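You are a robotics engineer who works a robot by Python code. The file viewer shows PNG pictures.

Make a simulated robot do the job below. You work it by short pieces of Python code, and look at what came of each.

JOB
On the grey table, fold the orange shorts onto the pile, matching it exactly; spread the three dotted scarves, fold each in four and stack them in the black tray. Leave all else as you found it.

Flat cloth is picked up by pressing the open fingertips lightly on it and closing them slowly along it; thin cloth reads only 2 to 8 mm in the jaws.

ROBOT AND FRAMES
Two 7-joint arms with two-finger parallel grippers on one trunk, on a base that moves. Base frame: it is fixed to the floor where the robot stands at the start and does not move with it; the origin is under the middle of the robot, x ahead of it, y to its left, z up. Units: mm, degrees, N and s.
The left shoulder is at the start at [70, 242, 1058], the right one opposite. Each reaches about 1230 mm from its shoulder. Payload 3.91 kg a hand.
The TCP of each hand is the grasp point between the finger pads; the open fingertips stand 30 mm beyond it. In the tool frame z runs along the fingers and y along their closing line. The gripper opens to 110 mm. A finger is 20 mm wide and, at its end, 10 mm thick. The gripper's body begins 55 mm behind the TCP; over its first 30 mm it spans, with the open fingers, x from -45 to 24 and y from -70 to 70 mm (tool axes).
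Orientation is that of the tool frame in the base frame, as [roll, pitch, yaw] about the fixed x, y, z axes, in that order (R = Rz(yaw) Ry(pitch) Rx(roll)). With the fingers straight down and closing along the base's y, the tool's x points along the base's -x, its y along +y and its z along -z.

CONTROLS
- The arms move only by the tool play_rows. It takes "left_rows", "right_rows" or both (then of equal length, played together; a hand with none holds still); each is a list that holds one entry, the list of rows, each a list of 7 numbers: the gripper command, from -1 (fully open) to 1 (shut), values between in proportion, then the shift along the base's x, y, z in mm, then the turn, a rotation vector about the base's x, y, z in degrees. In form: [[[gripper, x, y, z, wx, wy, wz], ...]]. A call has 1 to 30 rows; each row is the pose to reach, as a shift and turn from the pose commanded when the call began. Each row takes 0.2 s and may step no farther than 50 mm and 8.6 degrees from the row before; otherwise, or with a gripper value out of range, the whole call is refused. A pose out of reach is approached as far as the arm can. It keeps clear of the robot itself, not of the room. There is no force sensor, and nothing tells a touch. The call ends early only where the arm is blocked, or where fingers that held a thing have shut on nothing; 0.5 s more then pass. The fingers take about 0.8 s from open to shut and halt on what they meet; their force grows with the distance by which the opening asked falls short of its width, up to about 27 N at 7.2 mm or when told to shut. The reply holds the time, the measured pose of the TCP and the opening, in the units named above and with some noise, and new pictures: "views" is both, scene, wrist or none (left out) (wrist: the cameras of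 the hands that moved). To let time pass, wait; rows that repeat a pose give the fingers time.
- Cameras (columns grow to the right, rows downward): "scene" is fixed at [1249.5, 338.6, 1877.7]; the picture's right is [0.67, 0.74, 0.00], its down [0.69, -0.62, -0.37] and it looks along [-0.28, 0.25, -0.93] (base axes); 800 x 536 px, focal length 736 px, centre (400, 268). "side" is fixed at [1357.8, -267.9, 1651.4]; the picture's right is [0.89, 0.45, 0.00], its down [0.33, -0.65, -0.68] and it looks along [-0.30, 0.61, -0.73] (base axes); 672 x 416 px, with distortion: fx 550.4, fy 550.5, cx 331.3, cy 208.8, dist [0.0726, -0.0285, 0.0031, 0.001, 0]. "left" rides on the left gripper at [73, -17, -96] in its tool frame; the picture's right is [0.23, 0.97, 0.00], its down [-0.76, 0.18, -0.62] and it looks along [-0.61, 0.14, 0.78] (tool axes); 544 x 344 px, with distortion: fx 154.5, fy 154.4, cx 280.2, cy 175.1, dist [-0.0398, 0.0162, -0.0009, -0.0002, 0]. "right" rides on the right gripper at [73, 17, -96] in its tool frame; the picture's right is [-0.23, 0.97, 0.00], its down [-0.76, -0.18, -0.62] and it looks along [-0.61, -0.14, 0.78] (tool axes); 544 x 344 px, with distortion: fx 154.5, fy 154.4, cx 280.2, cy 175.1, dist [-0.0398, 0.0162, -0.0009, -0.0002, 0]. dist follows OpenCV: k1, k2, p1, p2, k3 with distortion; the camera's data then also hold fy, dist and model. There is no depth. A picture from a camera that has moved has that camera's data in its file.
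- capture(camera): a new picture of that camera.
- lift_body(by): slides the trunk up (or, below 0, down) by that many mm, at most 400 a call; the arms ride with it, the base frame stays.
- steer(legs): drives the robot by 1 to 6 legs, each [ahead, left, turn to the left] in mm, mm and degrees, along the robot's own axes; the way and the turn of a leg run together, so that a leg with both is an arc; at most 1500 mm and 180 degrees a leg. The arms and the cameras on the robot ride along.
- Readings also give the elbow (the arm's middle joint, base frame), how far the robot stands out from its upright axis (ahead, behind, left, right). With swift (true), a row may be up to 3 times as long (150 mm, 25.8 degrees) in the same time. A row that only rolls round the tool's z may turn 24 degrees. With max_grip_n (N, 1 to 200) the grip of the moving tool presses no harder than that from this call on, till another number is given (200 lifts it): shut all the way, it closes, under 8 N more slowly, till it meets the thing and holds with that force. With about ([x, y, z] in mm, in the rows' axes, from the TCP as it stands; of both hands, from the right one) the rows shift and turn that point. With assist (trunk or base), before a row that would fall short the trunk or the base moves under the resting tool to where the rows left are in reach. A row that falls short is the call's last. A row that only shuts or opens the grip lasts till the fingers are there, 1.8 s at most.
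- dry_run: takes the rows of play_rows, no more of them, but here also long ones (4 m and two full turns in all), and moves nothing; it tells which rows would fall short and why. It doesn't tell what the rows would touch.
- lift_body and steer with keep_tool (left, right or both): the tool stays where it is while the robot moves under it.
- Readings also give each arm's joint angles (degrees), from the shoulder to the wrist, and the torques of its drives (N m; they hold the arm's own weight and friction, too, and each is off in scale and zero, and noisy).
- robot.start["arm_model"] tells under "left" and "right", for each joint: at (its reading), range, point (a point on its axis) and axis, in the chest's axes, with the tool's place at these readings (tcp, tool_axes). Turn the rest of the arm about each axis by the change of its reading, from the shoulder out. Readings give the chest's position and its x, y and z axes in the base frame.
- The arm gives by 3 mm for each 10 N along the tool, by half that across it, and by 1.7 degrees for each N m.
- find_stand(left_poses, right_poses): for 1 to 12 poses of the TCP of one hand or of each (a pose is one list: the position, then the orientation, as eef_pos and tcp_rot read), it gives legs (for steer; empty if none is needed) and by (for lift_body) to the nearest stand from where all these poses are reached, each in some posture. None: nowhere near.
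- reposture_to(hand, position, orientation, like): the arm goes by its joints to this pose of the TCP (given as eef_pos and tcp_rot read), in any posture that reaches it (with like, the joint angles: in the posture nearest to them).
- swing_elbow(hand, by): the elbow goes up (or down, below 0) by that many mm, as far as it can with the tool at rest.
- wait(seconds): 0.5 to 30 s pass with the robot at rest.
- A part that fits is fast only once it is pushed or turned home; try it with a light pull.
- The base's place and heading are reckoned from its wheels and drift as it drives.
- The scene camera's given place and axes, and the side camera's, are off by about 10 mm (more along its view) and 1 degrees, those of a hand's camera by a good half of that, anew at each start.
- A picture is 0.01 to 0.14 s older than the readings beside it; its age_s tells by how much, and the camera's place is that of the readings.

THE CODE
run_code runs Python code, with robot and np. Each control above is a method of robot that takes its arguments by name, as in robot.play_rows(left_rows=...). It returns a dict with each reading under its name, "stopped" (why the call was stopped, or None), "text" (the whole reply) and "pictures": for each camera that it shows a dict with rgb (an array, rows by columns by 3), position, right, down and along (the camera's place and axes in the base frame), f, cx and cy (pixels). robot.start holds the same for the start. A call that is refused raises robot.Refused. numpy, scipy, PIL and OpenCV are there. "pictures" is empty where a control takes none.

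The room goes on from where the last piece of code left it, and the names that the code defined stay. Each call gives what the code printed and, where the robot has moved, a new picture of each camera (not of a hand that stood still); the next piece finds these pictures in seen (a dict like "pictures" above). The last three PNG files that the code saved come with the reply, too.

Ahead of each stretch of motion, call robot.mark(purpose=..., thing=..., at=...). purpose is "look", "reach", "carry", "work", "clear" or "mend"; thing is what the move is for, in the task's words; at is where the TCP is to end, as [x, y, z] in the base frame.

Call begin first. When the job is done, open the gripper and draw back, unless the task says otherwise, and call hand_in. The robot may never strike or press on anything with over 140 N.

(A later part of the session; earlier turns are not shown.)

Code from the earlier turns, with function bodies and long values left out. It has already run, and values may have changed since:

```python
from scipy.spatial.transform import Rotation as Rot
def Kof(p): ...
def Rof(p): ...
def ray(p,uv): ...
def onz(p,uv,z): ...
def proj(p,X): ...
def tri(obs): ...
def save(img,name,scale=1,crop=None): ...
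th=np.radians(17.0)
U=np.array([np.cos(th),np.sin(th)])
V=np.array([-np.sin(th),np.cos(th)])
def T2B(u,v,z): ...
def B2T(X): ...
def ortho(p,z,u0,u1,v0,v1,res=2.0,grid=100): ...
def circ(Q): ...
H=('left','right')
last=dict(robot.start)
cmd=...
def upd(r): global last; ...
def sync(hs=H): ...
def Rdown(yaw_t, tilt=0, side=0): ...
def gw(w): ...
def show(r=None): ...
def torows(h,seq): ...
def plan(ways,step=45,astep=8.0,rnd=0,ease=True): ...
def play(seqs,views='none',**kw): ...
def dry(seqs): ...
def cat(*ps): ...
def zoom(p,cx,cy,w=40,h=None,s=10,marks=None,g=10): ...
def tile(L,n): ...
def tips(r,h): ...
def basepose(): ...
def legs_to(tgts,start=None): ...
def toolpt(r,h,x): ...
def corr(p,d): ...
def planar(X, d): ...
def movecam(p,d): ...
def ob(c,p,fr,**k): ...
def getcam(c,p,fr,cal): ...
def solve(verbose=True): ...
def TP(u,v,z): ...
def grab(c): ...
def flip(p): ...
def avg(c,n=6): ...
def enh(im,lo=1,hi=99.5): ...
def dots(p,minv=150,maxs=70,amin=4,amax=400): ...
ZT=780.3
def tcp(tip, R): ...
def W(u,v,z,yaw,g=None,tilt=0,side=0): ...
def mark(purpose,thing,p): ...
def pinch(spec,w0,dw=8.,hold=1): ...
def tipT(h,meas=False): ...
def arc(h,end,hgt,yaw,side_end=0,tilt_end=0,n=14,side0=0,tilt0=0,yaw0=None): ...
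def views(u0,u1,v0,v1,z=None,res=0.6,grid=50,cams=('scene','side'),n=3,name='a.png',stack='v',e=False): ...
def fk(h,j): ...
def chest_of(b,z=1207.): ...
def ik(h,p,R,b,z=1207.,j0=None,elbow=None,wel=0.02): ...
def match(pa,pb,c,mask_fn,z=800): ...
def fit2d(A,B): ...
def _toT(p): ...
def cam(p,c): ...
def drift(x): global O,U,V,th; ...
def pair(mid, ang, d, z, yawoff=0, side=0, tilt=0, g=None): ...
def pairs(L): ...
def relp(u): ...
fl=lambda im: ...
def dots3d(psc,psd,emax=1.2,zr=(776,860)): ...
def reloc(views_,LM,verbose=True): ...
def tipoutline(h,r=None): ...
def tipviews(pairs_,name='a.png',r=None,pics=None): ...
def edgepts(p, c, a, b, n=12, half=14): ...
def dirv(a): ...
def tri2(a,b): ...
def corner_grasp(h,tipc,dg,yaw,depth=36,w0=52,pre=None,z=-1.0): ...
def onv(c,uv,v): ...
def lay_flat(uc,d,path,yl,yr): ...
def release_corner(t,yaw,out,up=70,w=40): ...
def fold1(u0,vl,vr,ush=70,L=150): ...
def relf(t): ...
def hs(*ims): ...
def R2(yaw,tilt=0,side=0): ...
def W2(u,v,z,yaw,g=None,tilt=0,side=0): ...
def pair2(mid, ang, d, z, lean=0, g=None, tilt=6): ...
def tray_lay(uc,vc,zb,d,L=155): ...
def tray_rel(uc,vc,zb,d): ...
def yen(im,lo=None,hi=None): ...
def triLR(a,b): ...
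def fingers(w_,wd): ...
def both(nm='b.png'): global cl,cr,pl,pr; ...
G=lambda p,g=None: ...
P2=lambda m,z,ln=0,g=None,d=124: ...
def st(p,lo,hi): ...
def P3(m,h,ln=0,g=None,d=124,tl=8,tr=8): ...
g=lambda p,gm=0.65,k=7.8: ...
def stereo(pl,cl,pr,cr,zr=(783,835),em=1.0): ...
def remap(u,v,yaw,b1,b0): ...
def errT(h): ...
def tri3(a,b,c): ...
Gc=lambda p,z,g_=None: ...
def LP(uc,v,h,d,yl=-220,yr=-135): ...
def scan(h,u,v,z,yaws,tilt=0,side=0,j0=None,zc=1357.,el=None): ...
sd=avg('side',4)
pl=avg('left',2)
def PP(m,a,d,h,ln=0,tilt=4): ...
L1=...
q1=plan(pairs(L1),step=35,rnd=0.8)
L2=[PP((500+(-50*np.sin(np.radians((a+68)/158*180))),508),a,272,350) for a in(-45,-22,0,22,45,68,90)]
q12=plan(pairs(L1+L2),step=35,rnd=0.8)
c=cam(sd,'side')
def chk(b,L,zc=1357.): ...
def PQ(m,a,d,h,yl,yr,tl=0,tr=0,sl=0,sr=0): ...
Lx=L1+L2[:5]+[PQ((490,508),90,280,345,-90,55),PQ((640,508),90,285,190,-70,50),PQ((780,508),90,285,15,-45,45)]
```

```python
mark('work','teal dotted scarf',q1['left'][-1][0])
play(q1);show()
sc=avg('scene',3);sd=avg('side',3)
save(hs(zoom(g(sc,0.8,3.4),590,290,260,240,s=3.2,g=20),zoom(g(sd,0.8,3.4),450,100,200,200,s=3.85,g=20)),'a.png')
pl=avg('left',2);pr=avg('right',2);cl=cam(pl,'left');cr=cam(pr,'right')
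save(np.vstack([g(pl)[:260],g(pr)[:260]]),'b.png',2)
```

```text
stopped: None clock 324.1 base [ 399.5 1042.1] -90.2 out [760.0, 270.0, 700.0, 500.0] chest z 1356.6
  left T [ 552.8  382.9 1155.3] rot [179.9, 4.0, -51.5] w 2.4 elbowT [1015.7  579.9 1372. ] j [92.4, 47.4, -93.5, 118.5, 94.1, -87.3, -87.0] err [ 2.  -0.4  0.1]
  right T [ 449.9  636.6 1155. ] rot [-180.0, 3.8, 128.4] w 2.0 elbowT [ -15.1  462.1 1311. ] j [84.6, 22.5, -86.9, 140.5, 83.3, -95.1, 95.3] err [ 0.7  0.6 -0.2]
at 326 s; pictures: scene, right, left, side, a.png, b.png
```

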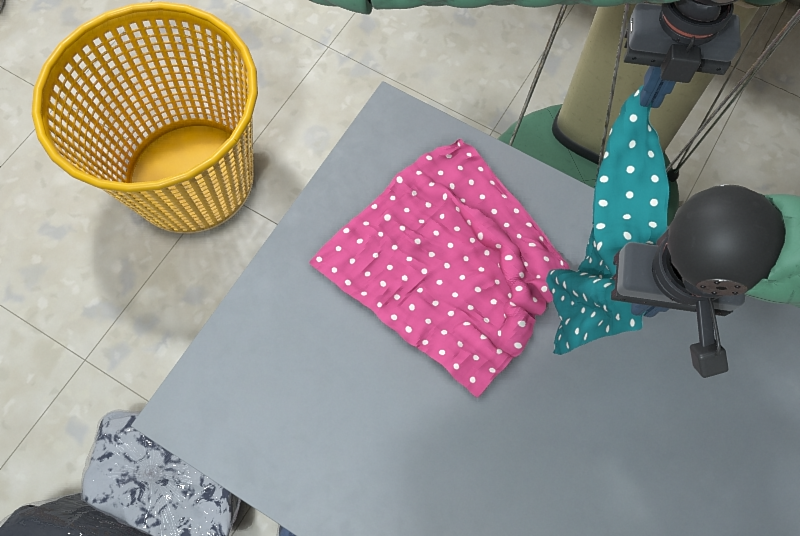

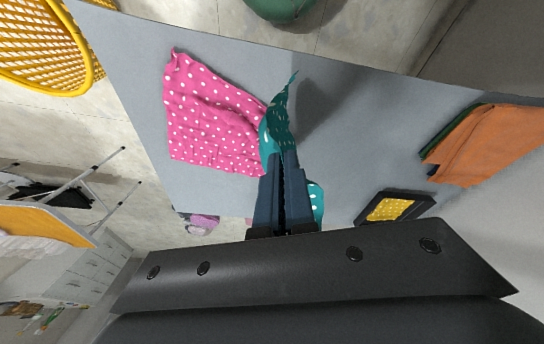

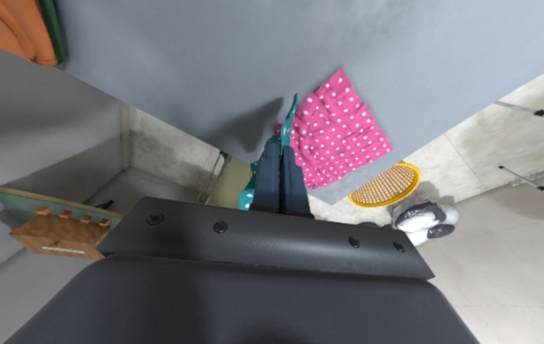

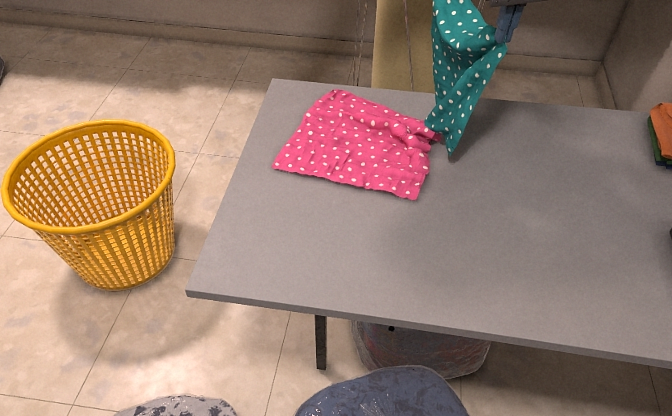

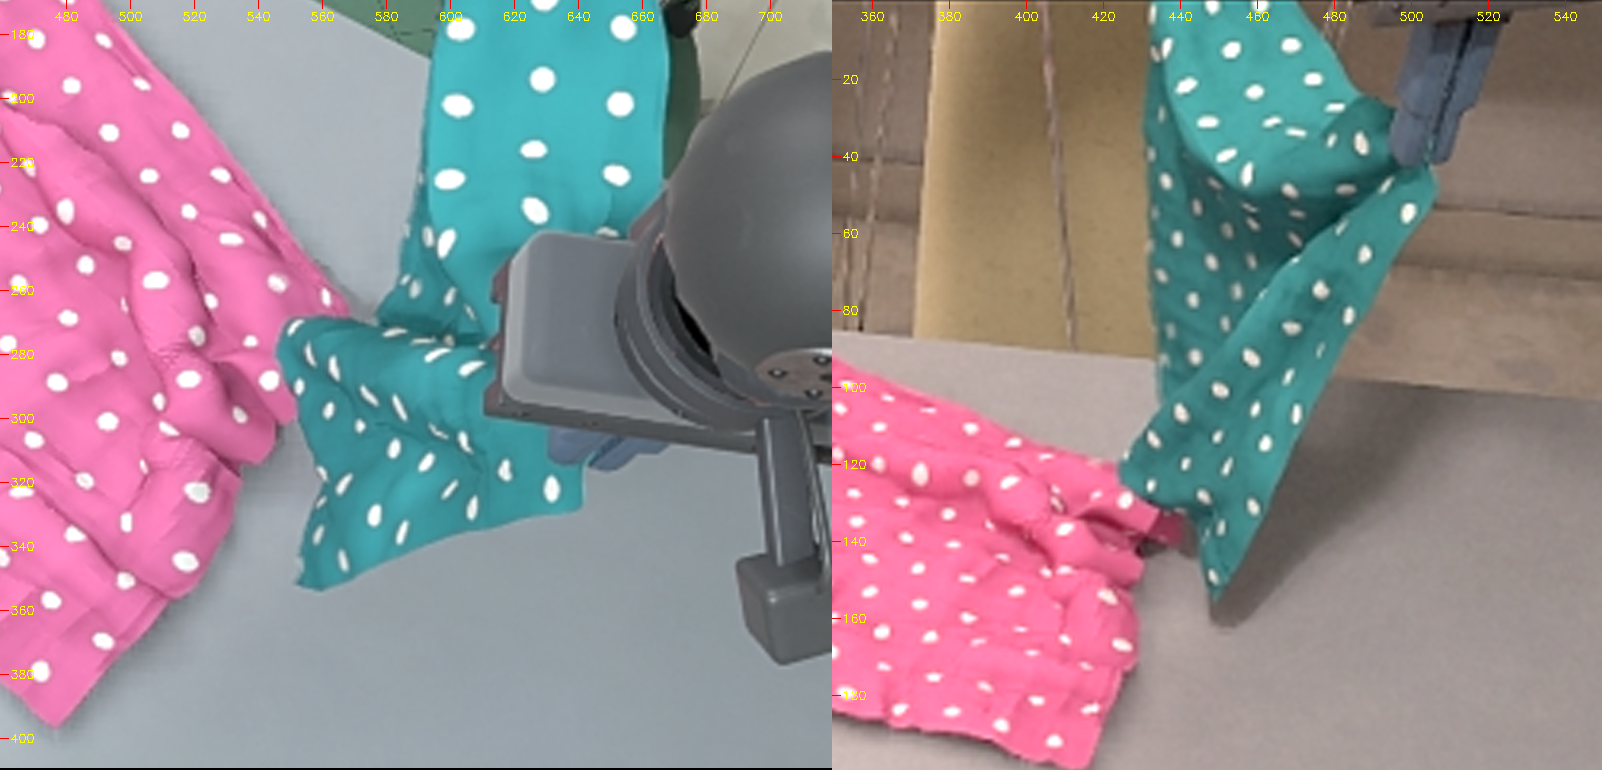

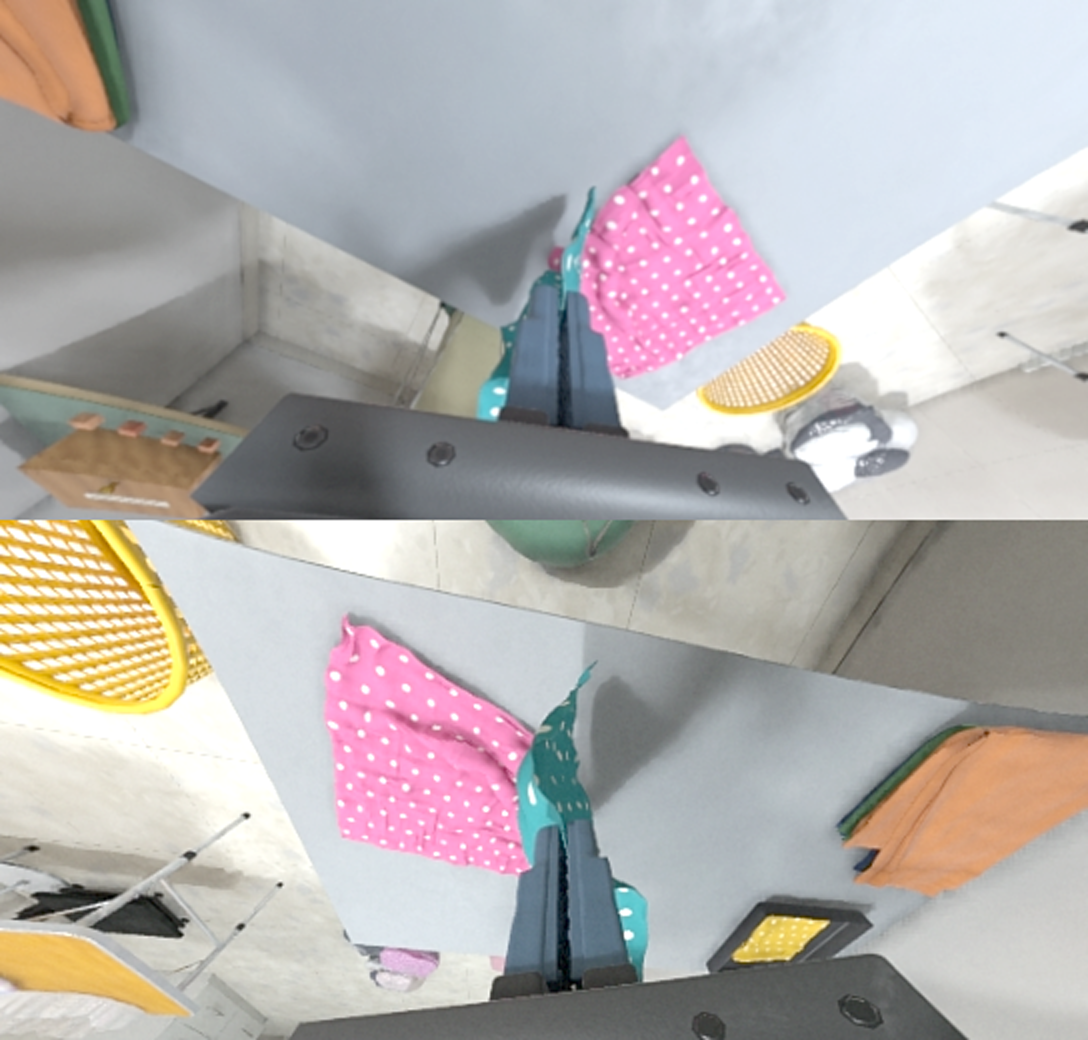

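```python
sc=avg('scene',8);sd=avg('side',8)
save(hs(zoom(g(sc,0.8,3.4),555,290,80,90,s=9,g=10),zoom(g(sd,0.8,3.4),432,132,55,60,s=13.5,g=10)),'a.png')
pl=avg('left',6);pr=avg('right',6);cl=cam(pl,'left');cr=cam(pr,'right')
save(hs(zoom(g(pl),292,125,70,80,s=10),zoom(g(pr),272,115,70,100,s=9)),'b.png')
views(60,660,220,700,res=0.8,grid=50,stack='h',name='c.png')
```

```text
at 326 s; pictures: a.png, b.png, c.png
```

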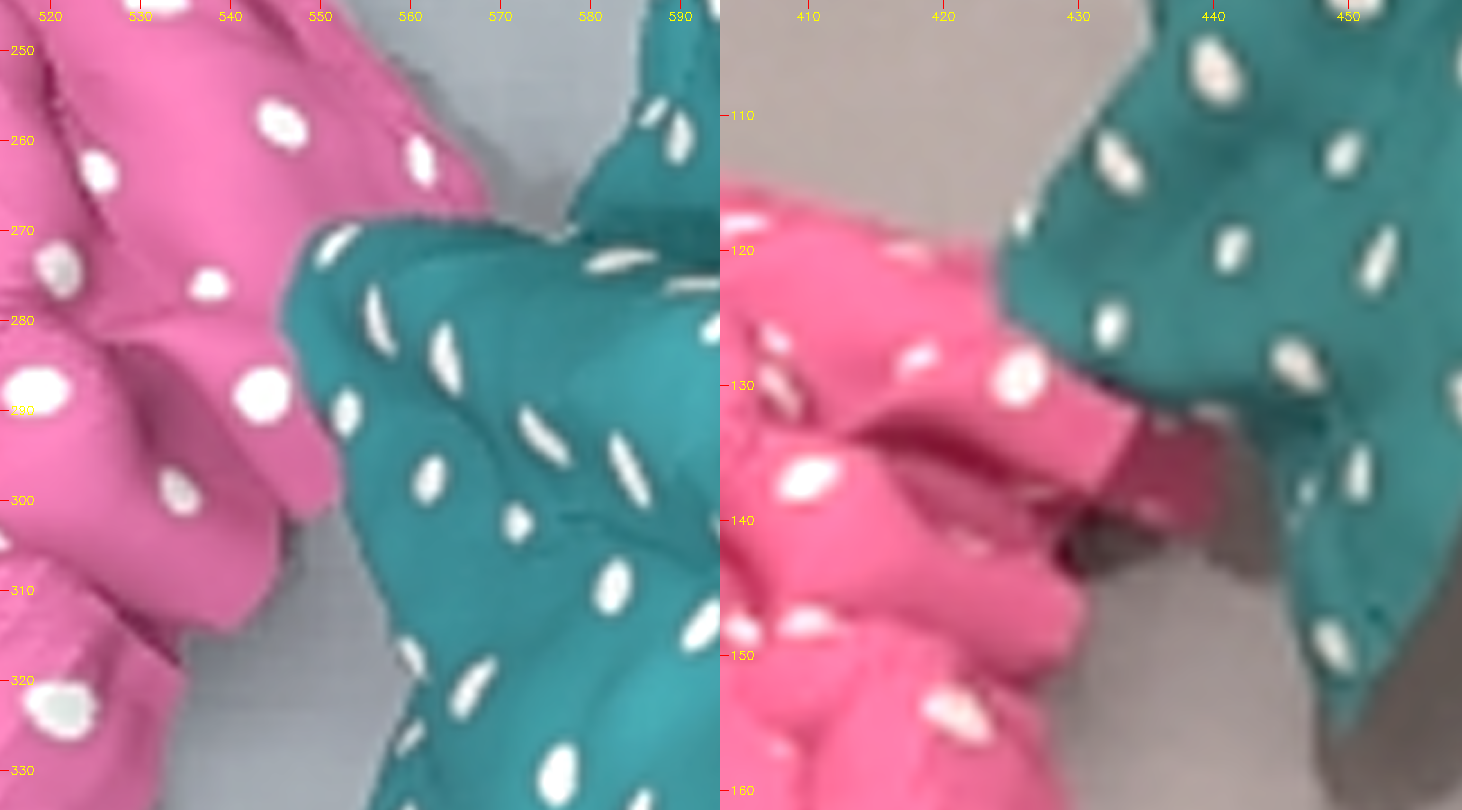

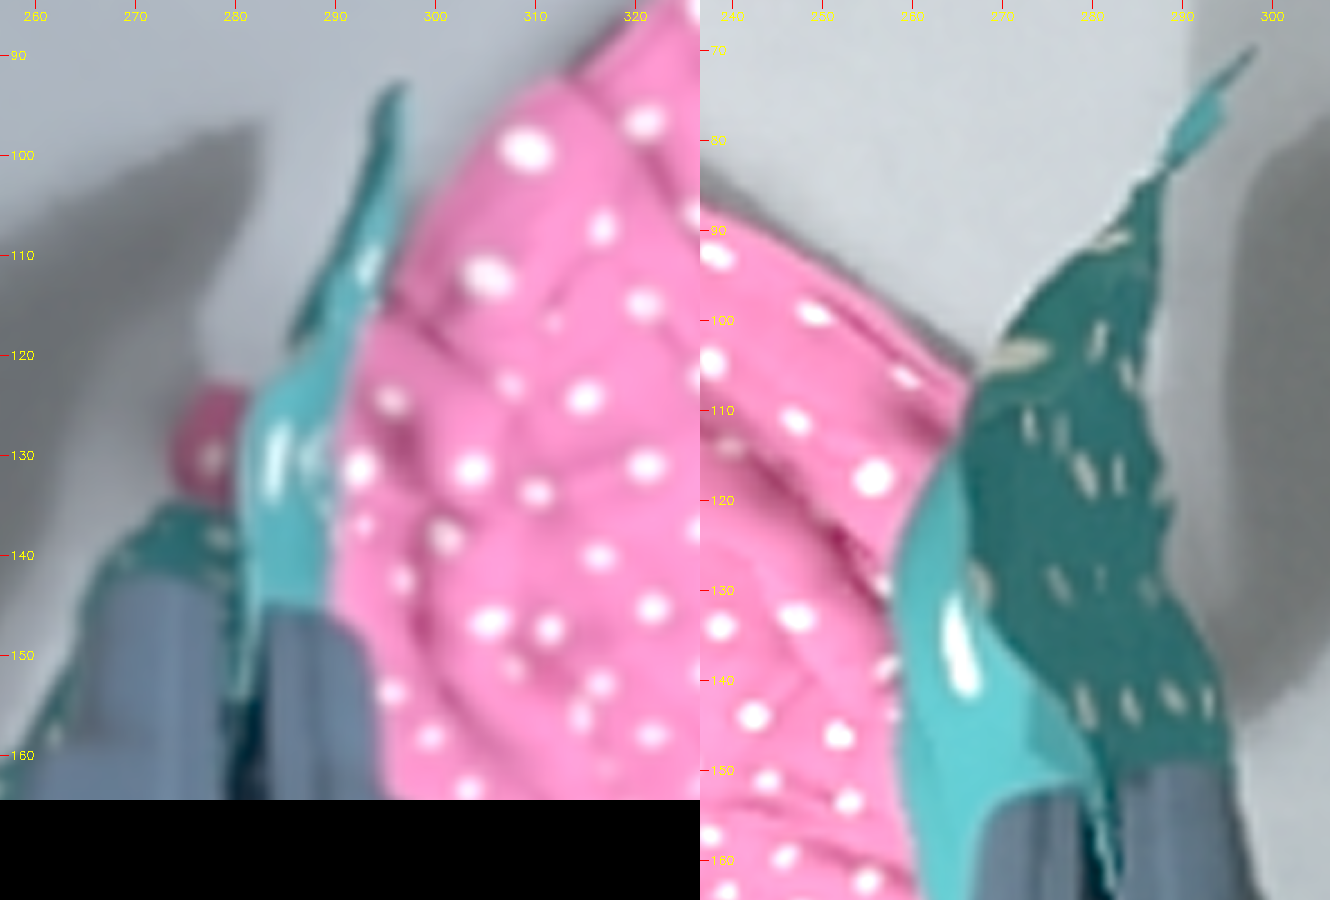

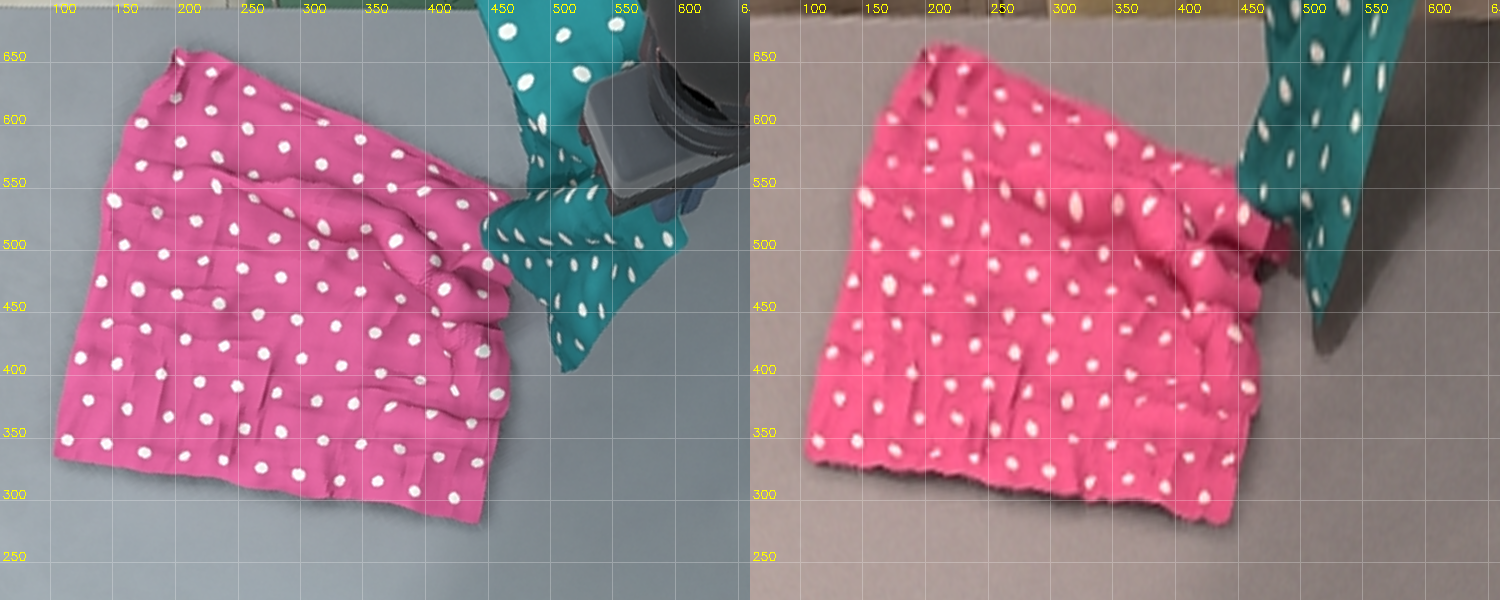

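```python
for n,a,b_ in[('link',(545.5,279),(424,123.5)),('pinkdot',(543.5,288.3),(425.7,129.4)),('pinkdot2',(537.7,276),(418,128)),('pinkdot3',(518.5,287.7),(410,137)),('T2',(553,353),(449,156.5)),('tealdot',(551.7,271.7),(425.9,117.7)),('tealdot2',(553,290),(432.3,125.5)),('pk fold',(550,301),(431,138))]:
    print(n,tri2(a,b_))
```

```text
link (array([445.7, 481.2, 840.5]), np.float64(0.5))
pinkdot (array([450.5, 469.1, 833.2]), np.float64(0.2))
pinkdot2 (array([433.2, 488.2, 820. ]), np.float64(0.1))
pinkdot3 (array([416.4, 457.8, 815. ]), np.float64(0.1))
T2 (array([507.6, 387.5, 827.7]), np.float64(0.7))
tealdot (array([448.6, 493. , 849. ]), np.float64(0.5))
tealdot2 (array([464.1, 468.2, 847.3]), np.float64(0.2))
pk fold (array([467. , 464.1, 813. ]), np.float64(1.0))
at 326 s; pictures: none, as the robot has not moved
```

```python
C_=(445,1140,-90.2)
lg=legs_to([C_]);print(lg)
mark('work','teal dotted scarf',cmd['left']['p'])
r=upd(robot.steer(legs=lg,keep_tool='both'));print(r['text'][:300]);show();sync()
```

```text
[[-98.0, 45.2, 0.04]]
clock: 328.7
left_eef_pos: [1239.4, 687.0, 1154.6]
left_tcp_rot: [-180.0, 4.1, -51.6]
left_grip_width: 2.4
left_joint angles: [91.8, 38.4, -92.8, 103.8, 94.5, -87.9, -92.6]
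left_joint torques: [45.0, 1.2, 19.46, -1.48, -0.21, -0.25, 0.08]
left_elbow: [1596.0, 1044.0, 1370.0]
right_eef_pos: [1069.4, 
stopped: None clock 328.7 base [ 441.3 1140.9] -90.0 out [860.0, 270.0, 630.0, 570.0] chest z 1357.1
  left T [ 550.6  381.7 1154.6] rot [-180.0, 4.1, -51.6] w 2.4 elbowT [ 993.2  624.  1370. ] j [91.8, 38.4, -92.8, 103.8, 94.5, -87.9, -92.6] err [ 0.2 -2.1 -0.6]
  right T [ 447.8  635.5 1154.8] rot [-180.0, 3.8, 128.4] w 2.0 elbowT [ -53.2  595.2 1318. ] j [84.9, 31.9, -86.1, 134.1, 83.4, -93.3, 79.5] err [-1.  -1.  -0.4]
at 329 s; pictures: scene, side
```

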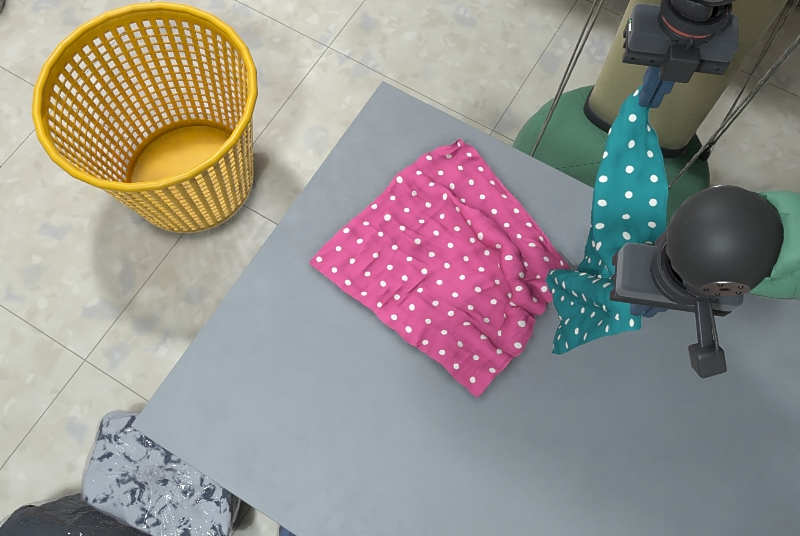

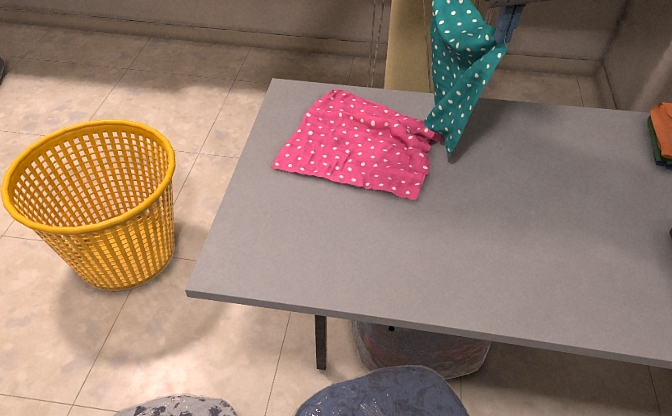

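```python
L2=[PQ(m,a,d,h,a-180,yr,4,4) for m,a,d,h,yr in[((460,516),-45,274,342,-45),((432,513),-20,276,340,-20),((423,510),5,278,340,5),((430,509),30,278,340,28),((450,512),55,278,340,45),((485,518),84,280,338,58)]]
q=plan(pairs(L2),step=30,astep=7,rnd=0.8);print(len(q['left']))
if dry(q):
    mark('work','teal dotted scarf',q['left'][-1][0])
    play(q);show()
    sc=avg('scene',4);sd=avg('side',4)
    save(hs(zoom(g(sc,0.8,3.4),570,270,260,240,s=3.2,g=20),zoom(g(sd,0.8,3.4),440,110,200,200,s=3.85,g=20)),'a.png')
    pl=avg('left',2);pr=avg('right',2);cl=cam(pl,'left');cr=cam(pr,'right')
    save(np.vstack([g(pl)[:260],g(pr)[:260]]),'b.png',2)
```

```text
23
dry: every row is in reach
stopped: None clock 334.9 base [ 441.3 1140.7] -90.0 out [850.0, 270.0, 640.0, 520.0] chest z 1358.0
  left T [ 502.6  660.2 1148.1] rot [-179.7, 3.8, 100.3] w 2.4 elbowT [ 999.7  628.3 1371. ] j [92.0, 39.2, -94.3, 140.1, 84.2, -87.1, 95.1] err [ 2.4  1.6 -0.1]
  right T [ 471.4  377.1 1147.6] rot [-179.8, 3.9, -105.7] w 2.0 elbowT [  -0.3  569.3 1328. ] j [86.3, 25.8, -86.6, 98.0, 90.1, -90.9, -75.9] err [ 2.   0.7 -0.6]
at 336 s; pictures: scene, right, left, side, a.png, b.png
```

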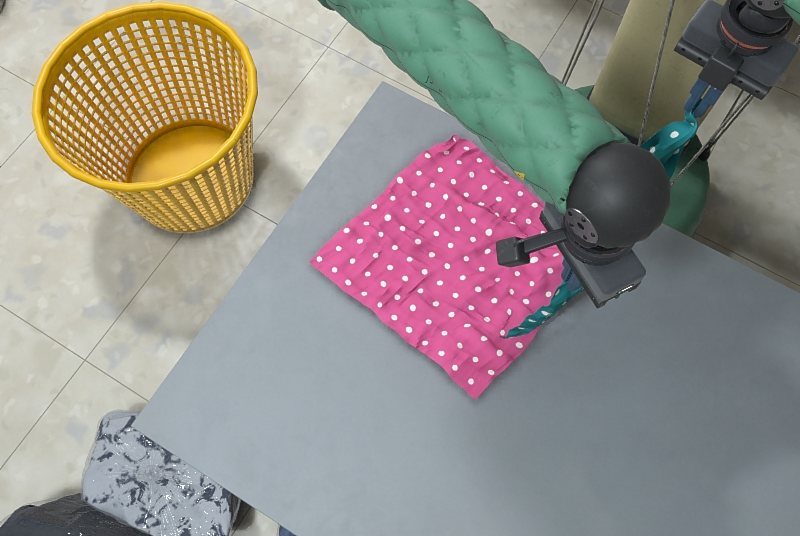

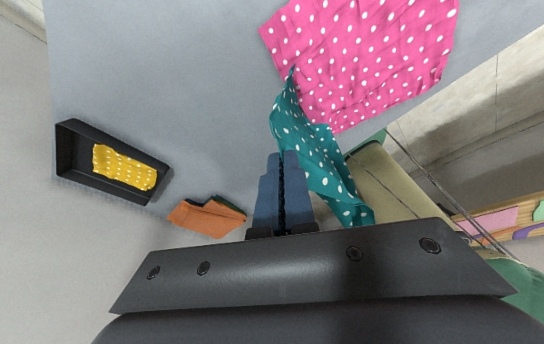

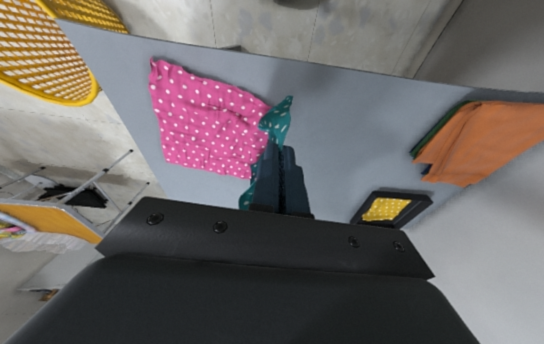

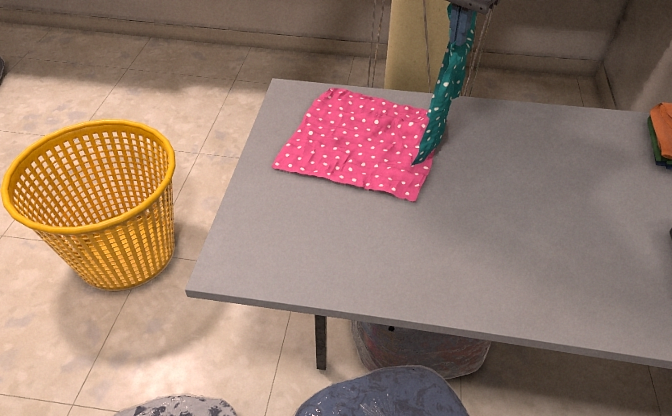

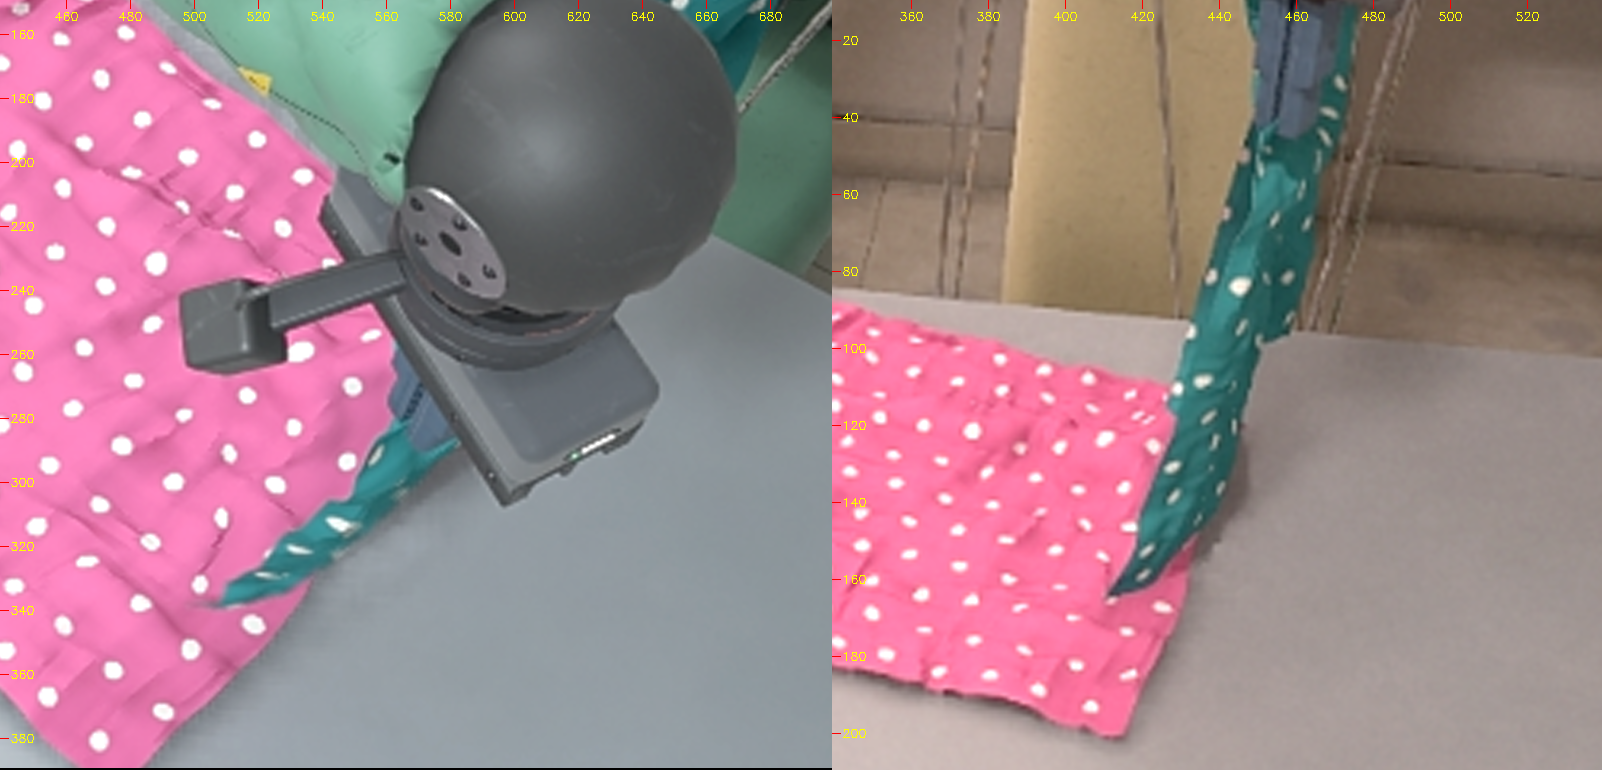

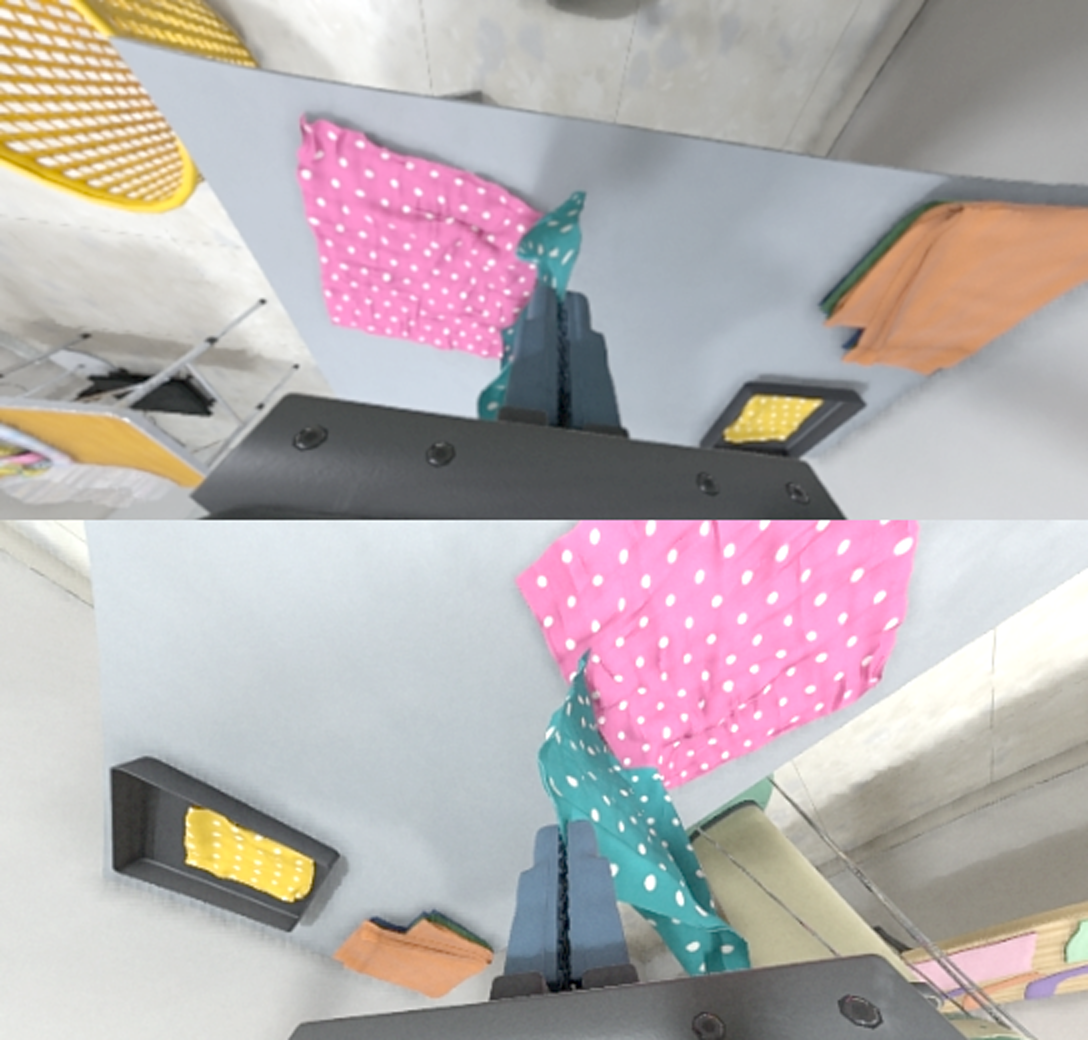

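```python
def WL(u,v,z,yaw,g=None,lean=0,d=0):
    e=dirv(d);a=np.r_[e[0]*U+e[1]*V,0];ax=np.cross([0,0,-1.],a)
    R=Rot.from_rotvec(ax*np.radians(lean))*Rdown(yaw);return (tcp((u,v,z),R),R,g)
def PL(m,a,d,h,yl,yr,ll=0,lr=0,ld=174):
    e=dirv(a);m=np.array(m,float);l=m+e*d/2;r_=m-e*d/2
    return WL(l[0],l[1],ZT+h,yl,None,ll,ld),WL(r_[0],r_[1],ZT+h,yr,None,lr,ld)
L3=[PL((508,512),84,281,318,-92,57,2,2),PL((540,505),84,282,286,-88,55,4,3),PL((603,496),84,283,228,-80,52,7,5),PL((680,486),84,283,148,-68,48,10,7),PL((738,480),84,283,75,-58,42,13,9)]
q=plan(pairs(L3),step=26,astep=7,rnd=0.8);print(len(q['left']))
qq=plan(pairs(L3+[PL((772,476),84,283,14,-51,39,15,10)]),step=26)
if dry(qq):
    mark('work','teal dotted scarf',q['left'][-1][0])
    play(q);show()
    views(60,900,220,720,res=0.9,grid=50,stack='v',name='a.png')
    pl=avg('left',2);pr=avg('right',2);cl=cam(pl,'left');cr=cam(pr,'right')
    save(np.vstack([g(pl)[:260],g(pr)[:260]]),'b.png',2)
```

```text
16
dry: every row is in reach
stopped: None clock 339.7 base [ 441.3 1140.7] -90.0 out [860.0, 270.0, 830.0, 310.0] chest z 1356.2
  left T [760.8 621.1 884.7] rot [-169.8, -8.1, 137.7] w 2.6 elbowT [1185.6  875.  1273. ] j [69.0, 70.7, -102.7, 126.3, 71.9, -58.4, 89.9] err [0.9 1.4 0.2]
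  right T [729.4 338.6 884.6] rot [173.1, -6.0, -121.3] w 2.0 elbowT [ 321.4  564.6 1207. ] j [74.1, -8.9, -98.8, 56.1, 77.2, -84.6, -64.1] err [ 1.6  0.2 -0.3]
at 340 s; pictures: scene, right, left, side, a.png, b.png
```

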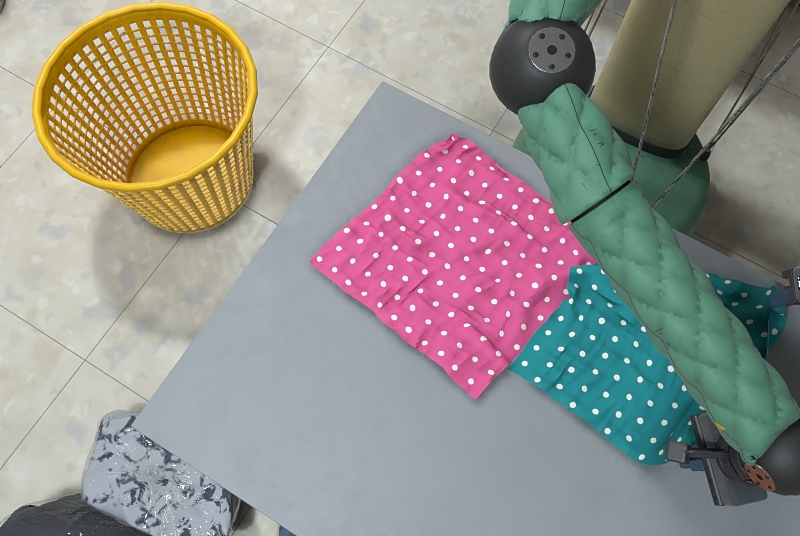

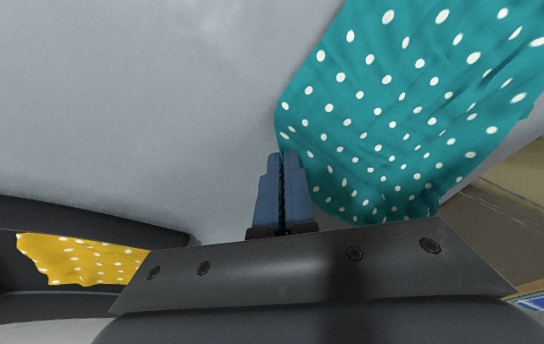

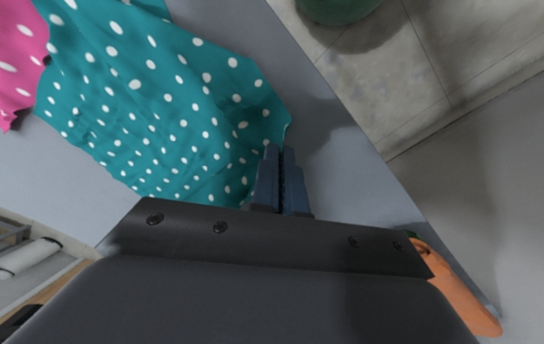

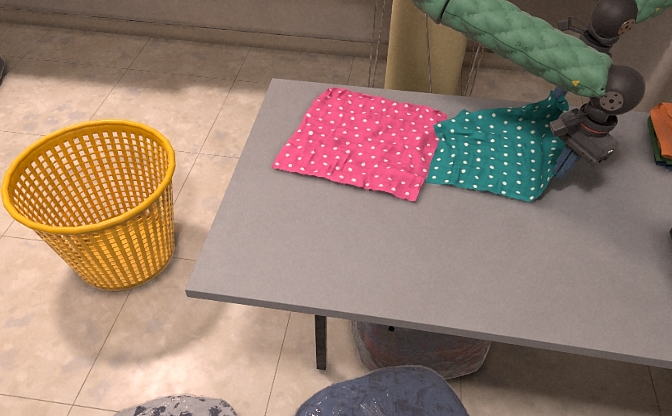

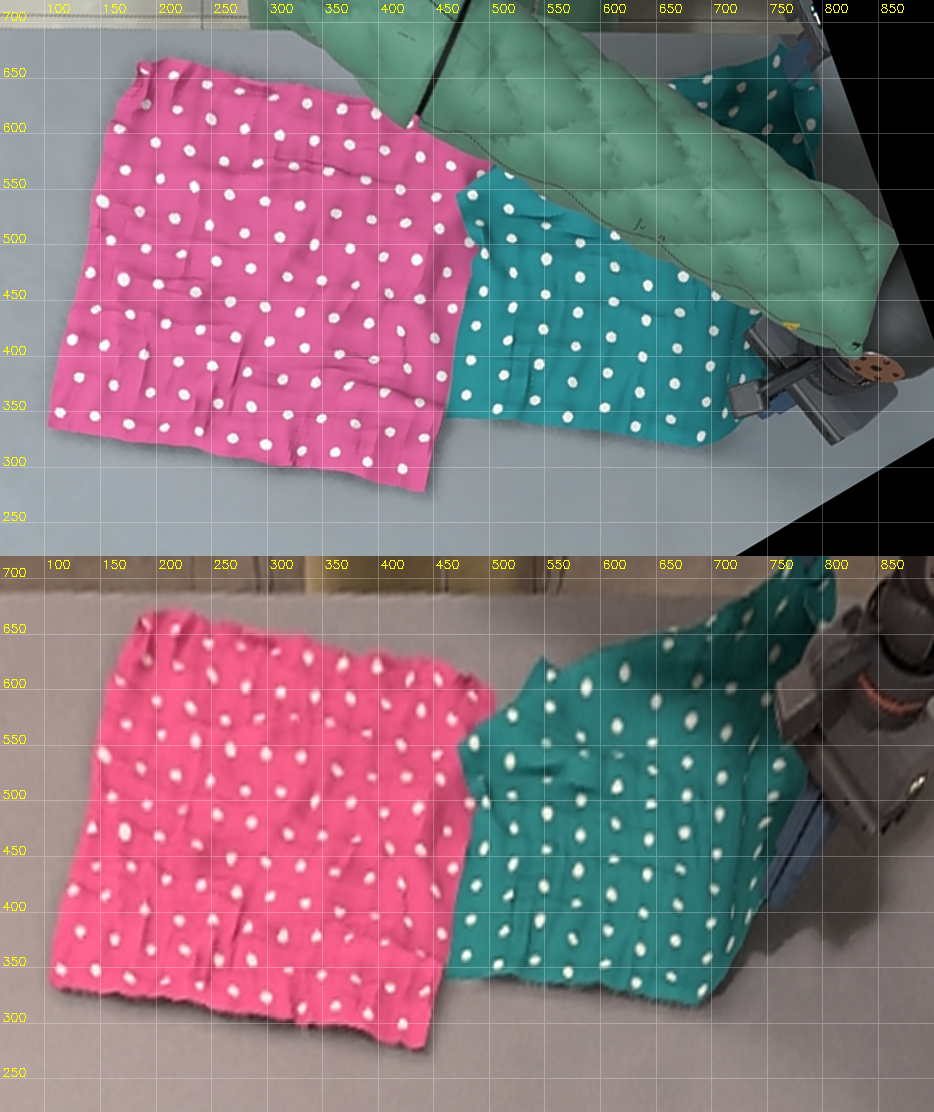

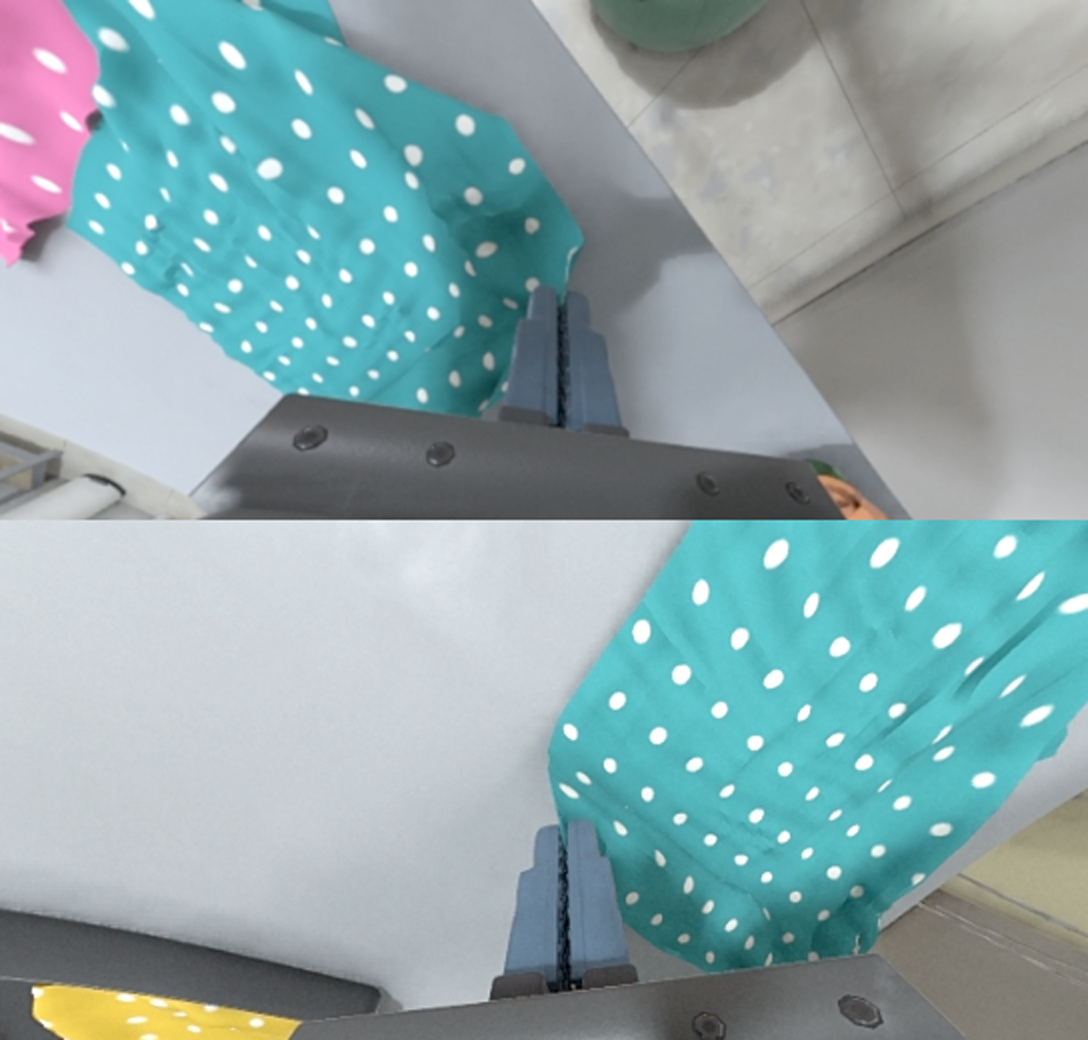

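```python
qa=plan(pairs([PL((768,477),84,284,35,-53,40,14,10),PL((783,476),84,286,9,-51,39,14,10)]),step=22,rnd=0.5)
e=dirv(84);l=np.array([783,476])+143*e;r_=np.array([783,476])-143*e
def rel(t,yaw,out,lean):
    o=dirv(out)
    return [WL(*(t+o*11),ZT+8,yaw,gw(26),lean,174),WL(*(t+o*13),ZT+7,yaw,gw(28),lean*0.7,174),WL(*(t+o*40),ZT+7,yaw,gw(28),lean*0.5,174),WL(*(t+o*48),ZT+30,yaw,gw(34),lean*0.4,174)]
Rl,Rr=rel(l,-51,39,14),rel(r_,39,-51,10)
def rows_(L): return [(p,R,g_) for p,R,g_ in L]
qb={'left':[Rl[0],Rl[1],Rl[1]],'right':[Rr[0],Rr[1],Rr[1]]}
mark('work','teal dotted scarf',qa['left'][-1][0])
ok=dry(cat(qa,qb,{'left':Rl[2:],'right':Rr[2:]}))
if ok:
    play(qa)
    mark('clear','teal dotted scarf',Rl[3][0])
    play(qb)
    q=plan({'left':Rl[2:]+[W(790,640,ZT+130,-75,gw(52))],'right':Rr[2:]+[W(720,290,ZT+140,20,gw(52))]},step=[15,25,40],rnd=0.3)
    play(q);show()
    views(60,900,220,720,res=0.9,grid=50,stack='v',name='a.png')
    pl=avg('left',2);pr=avg('right',2);cl=cam(pl,'left');cr=cam(pr,'right')
    save(np.vstack([g(pl)[:260],g(pr)[:260]]),'b.png',2)
```

```text
dry: right hand would fall short: row 9, 10 (row 9: joint 2 at its end (1 is at the shoulder); short by 16.0 mm and 1.0 degrees; the last pose is in reach with the trunk moved by -50.0 mm; with assist the robot looks for a place from which the rows are in reach)
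at 340 s; pictures: scene, side
```

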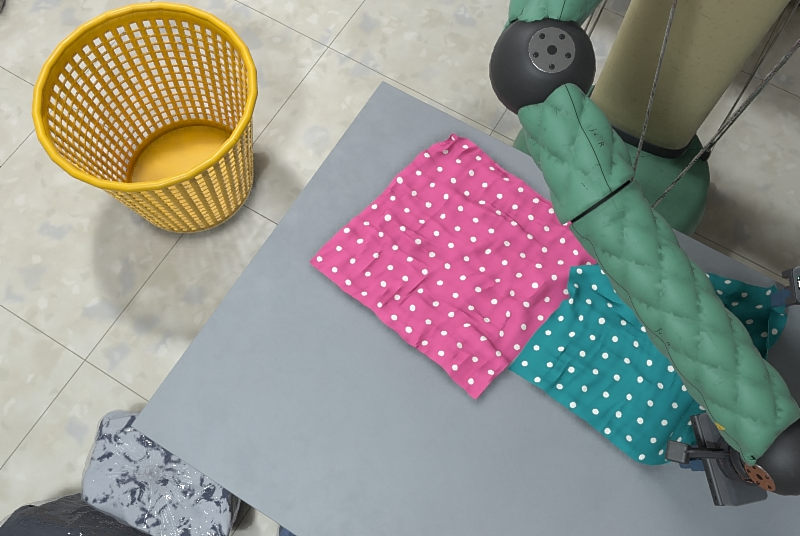

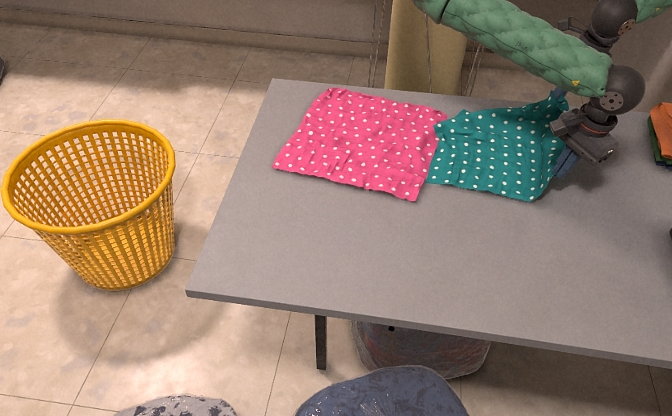

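```python
qa=plan(pairs([PL((768,477),84,284,35,-53,40,14,7),PL((783,476),84,286,9,-51,39,14,5)]),step=22,rnd=0.5)
def rel(t,yaw,out,ln):
    o=dirv(out)
    return [WL(*(t+o*11),ZT+8,yaw,gw(26),ln[0],174),WL(*(t+o*13),ZT+7,yaw,gw(28),ln[1],174),WL(*(t+o*40),ZT+7,yaw,gw(28),ln[2],174),WL(*(t+o*46),ZT+30,yaw,gw(34),ln[3],174)]
Rl,Rr=rel(l,-51,39,(14,11,7,5)),rel(r_,39,-51,(3,1,-5,-6))
qb={'left':[Rl[0],Rl[1],Rl[1]],'right':[Rr[0],Rr[1],Rr[1]]}
mark('work','teal dotted scarf',qa['left'][-1][0])
ok=dry(cat(qa,qb,{'left':Rl[2:],'right':Rr[2:]}))
if ok:
    play(qa)
    mark('clear','teal dotted scarf',Rl[3][0])
    play(qb)
    q=plan({'left':Rl[2:]+[W(780,640,ZT+130,-80,gw(52))],'right':Rr[2:]+[W(700,280,ZT+140,10,gw(52))]},step=[15,25,40],rnd=0.3)
    play(q);show()
    views(60,900,220,720,res=0.9,grid=50,stack='v',name='a.png')
    pl=avg('left',2);pr=avg('right',2);cl=cam(pl,'left');cr=cam(pr,'right')
    save(np.vstack([g(pl)[:260],g(pr)[:260]]),'b.png',2)
```

```text
dry: every row is in reach
stopped: None clock 345.3 base [ 441.3 1140.7] -90.0 out [920.0, 270.0, 840.0, 310.0] chest z 1357.5
  left T [782.3 640.8 940.2] rot [-179.7, -0.3, 116.2] w 52.6 elbowT [1191.7  881.6 1299. ] j [75.2, 72.3, -104.4, 133.0, 66.2, -72.7, 74.9] err [ 2.   1.4 -0.1]
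  right T [702.2 280.4 950.2] rot [179.8, 0.0, -153.5] w 53.2 elbowT [ 275.4  550.  1230. ] j [76.3, -3.9, -92.3, 57.6, 78.8, -81.2, -37.5] err [ 2.   1.  -0.1]
at 345 s; pictures: scene, right, left, side, a.png, b.png
```

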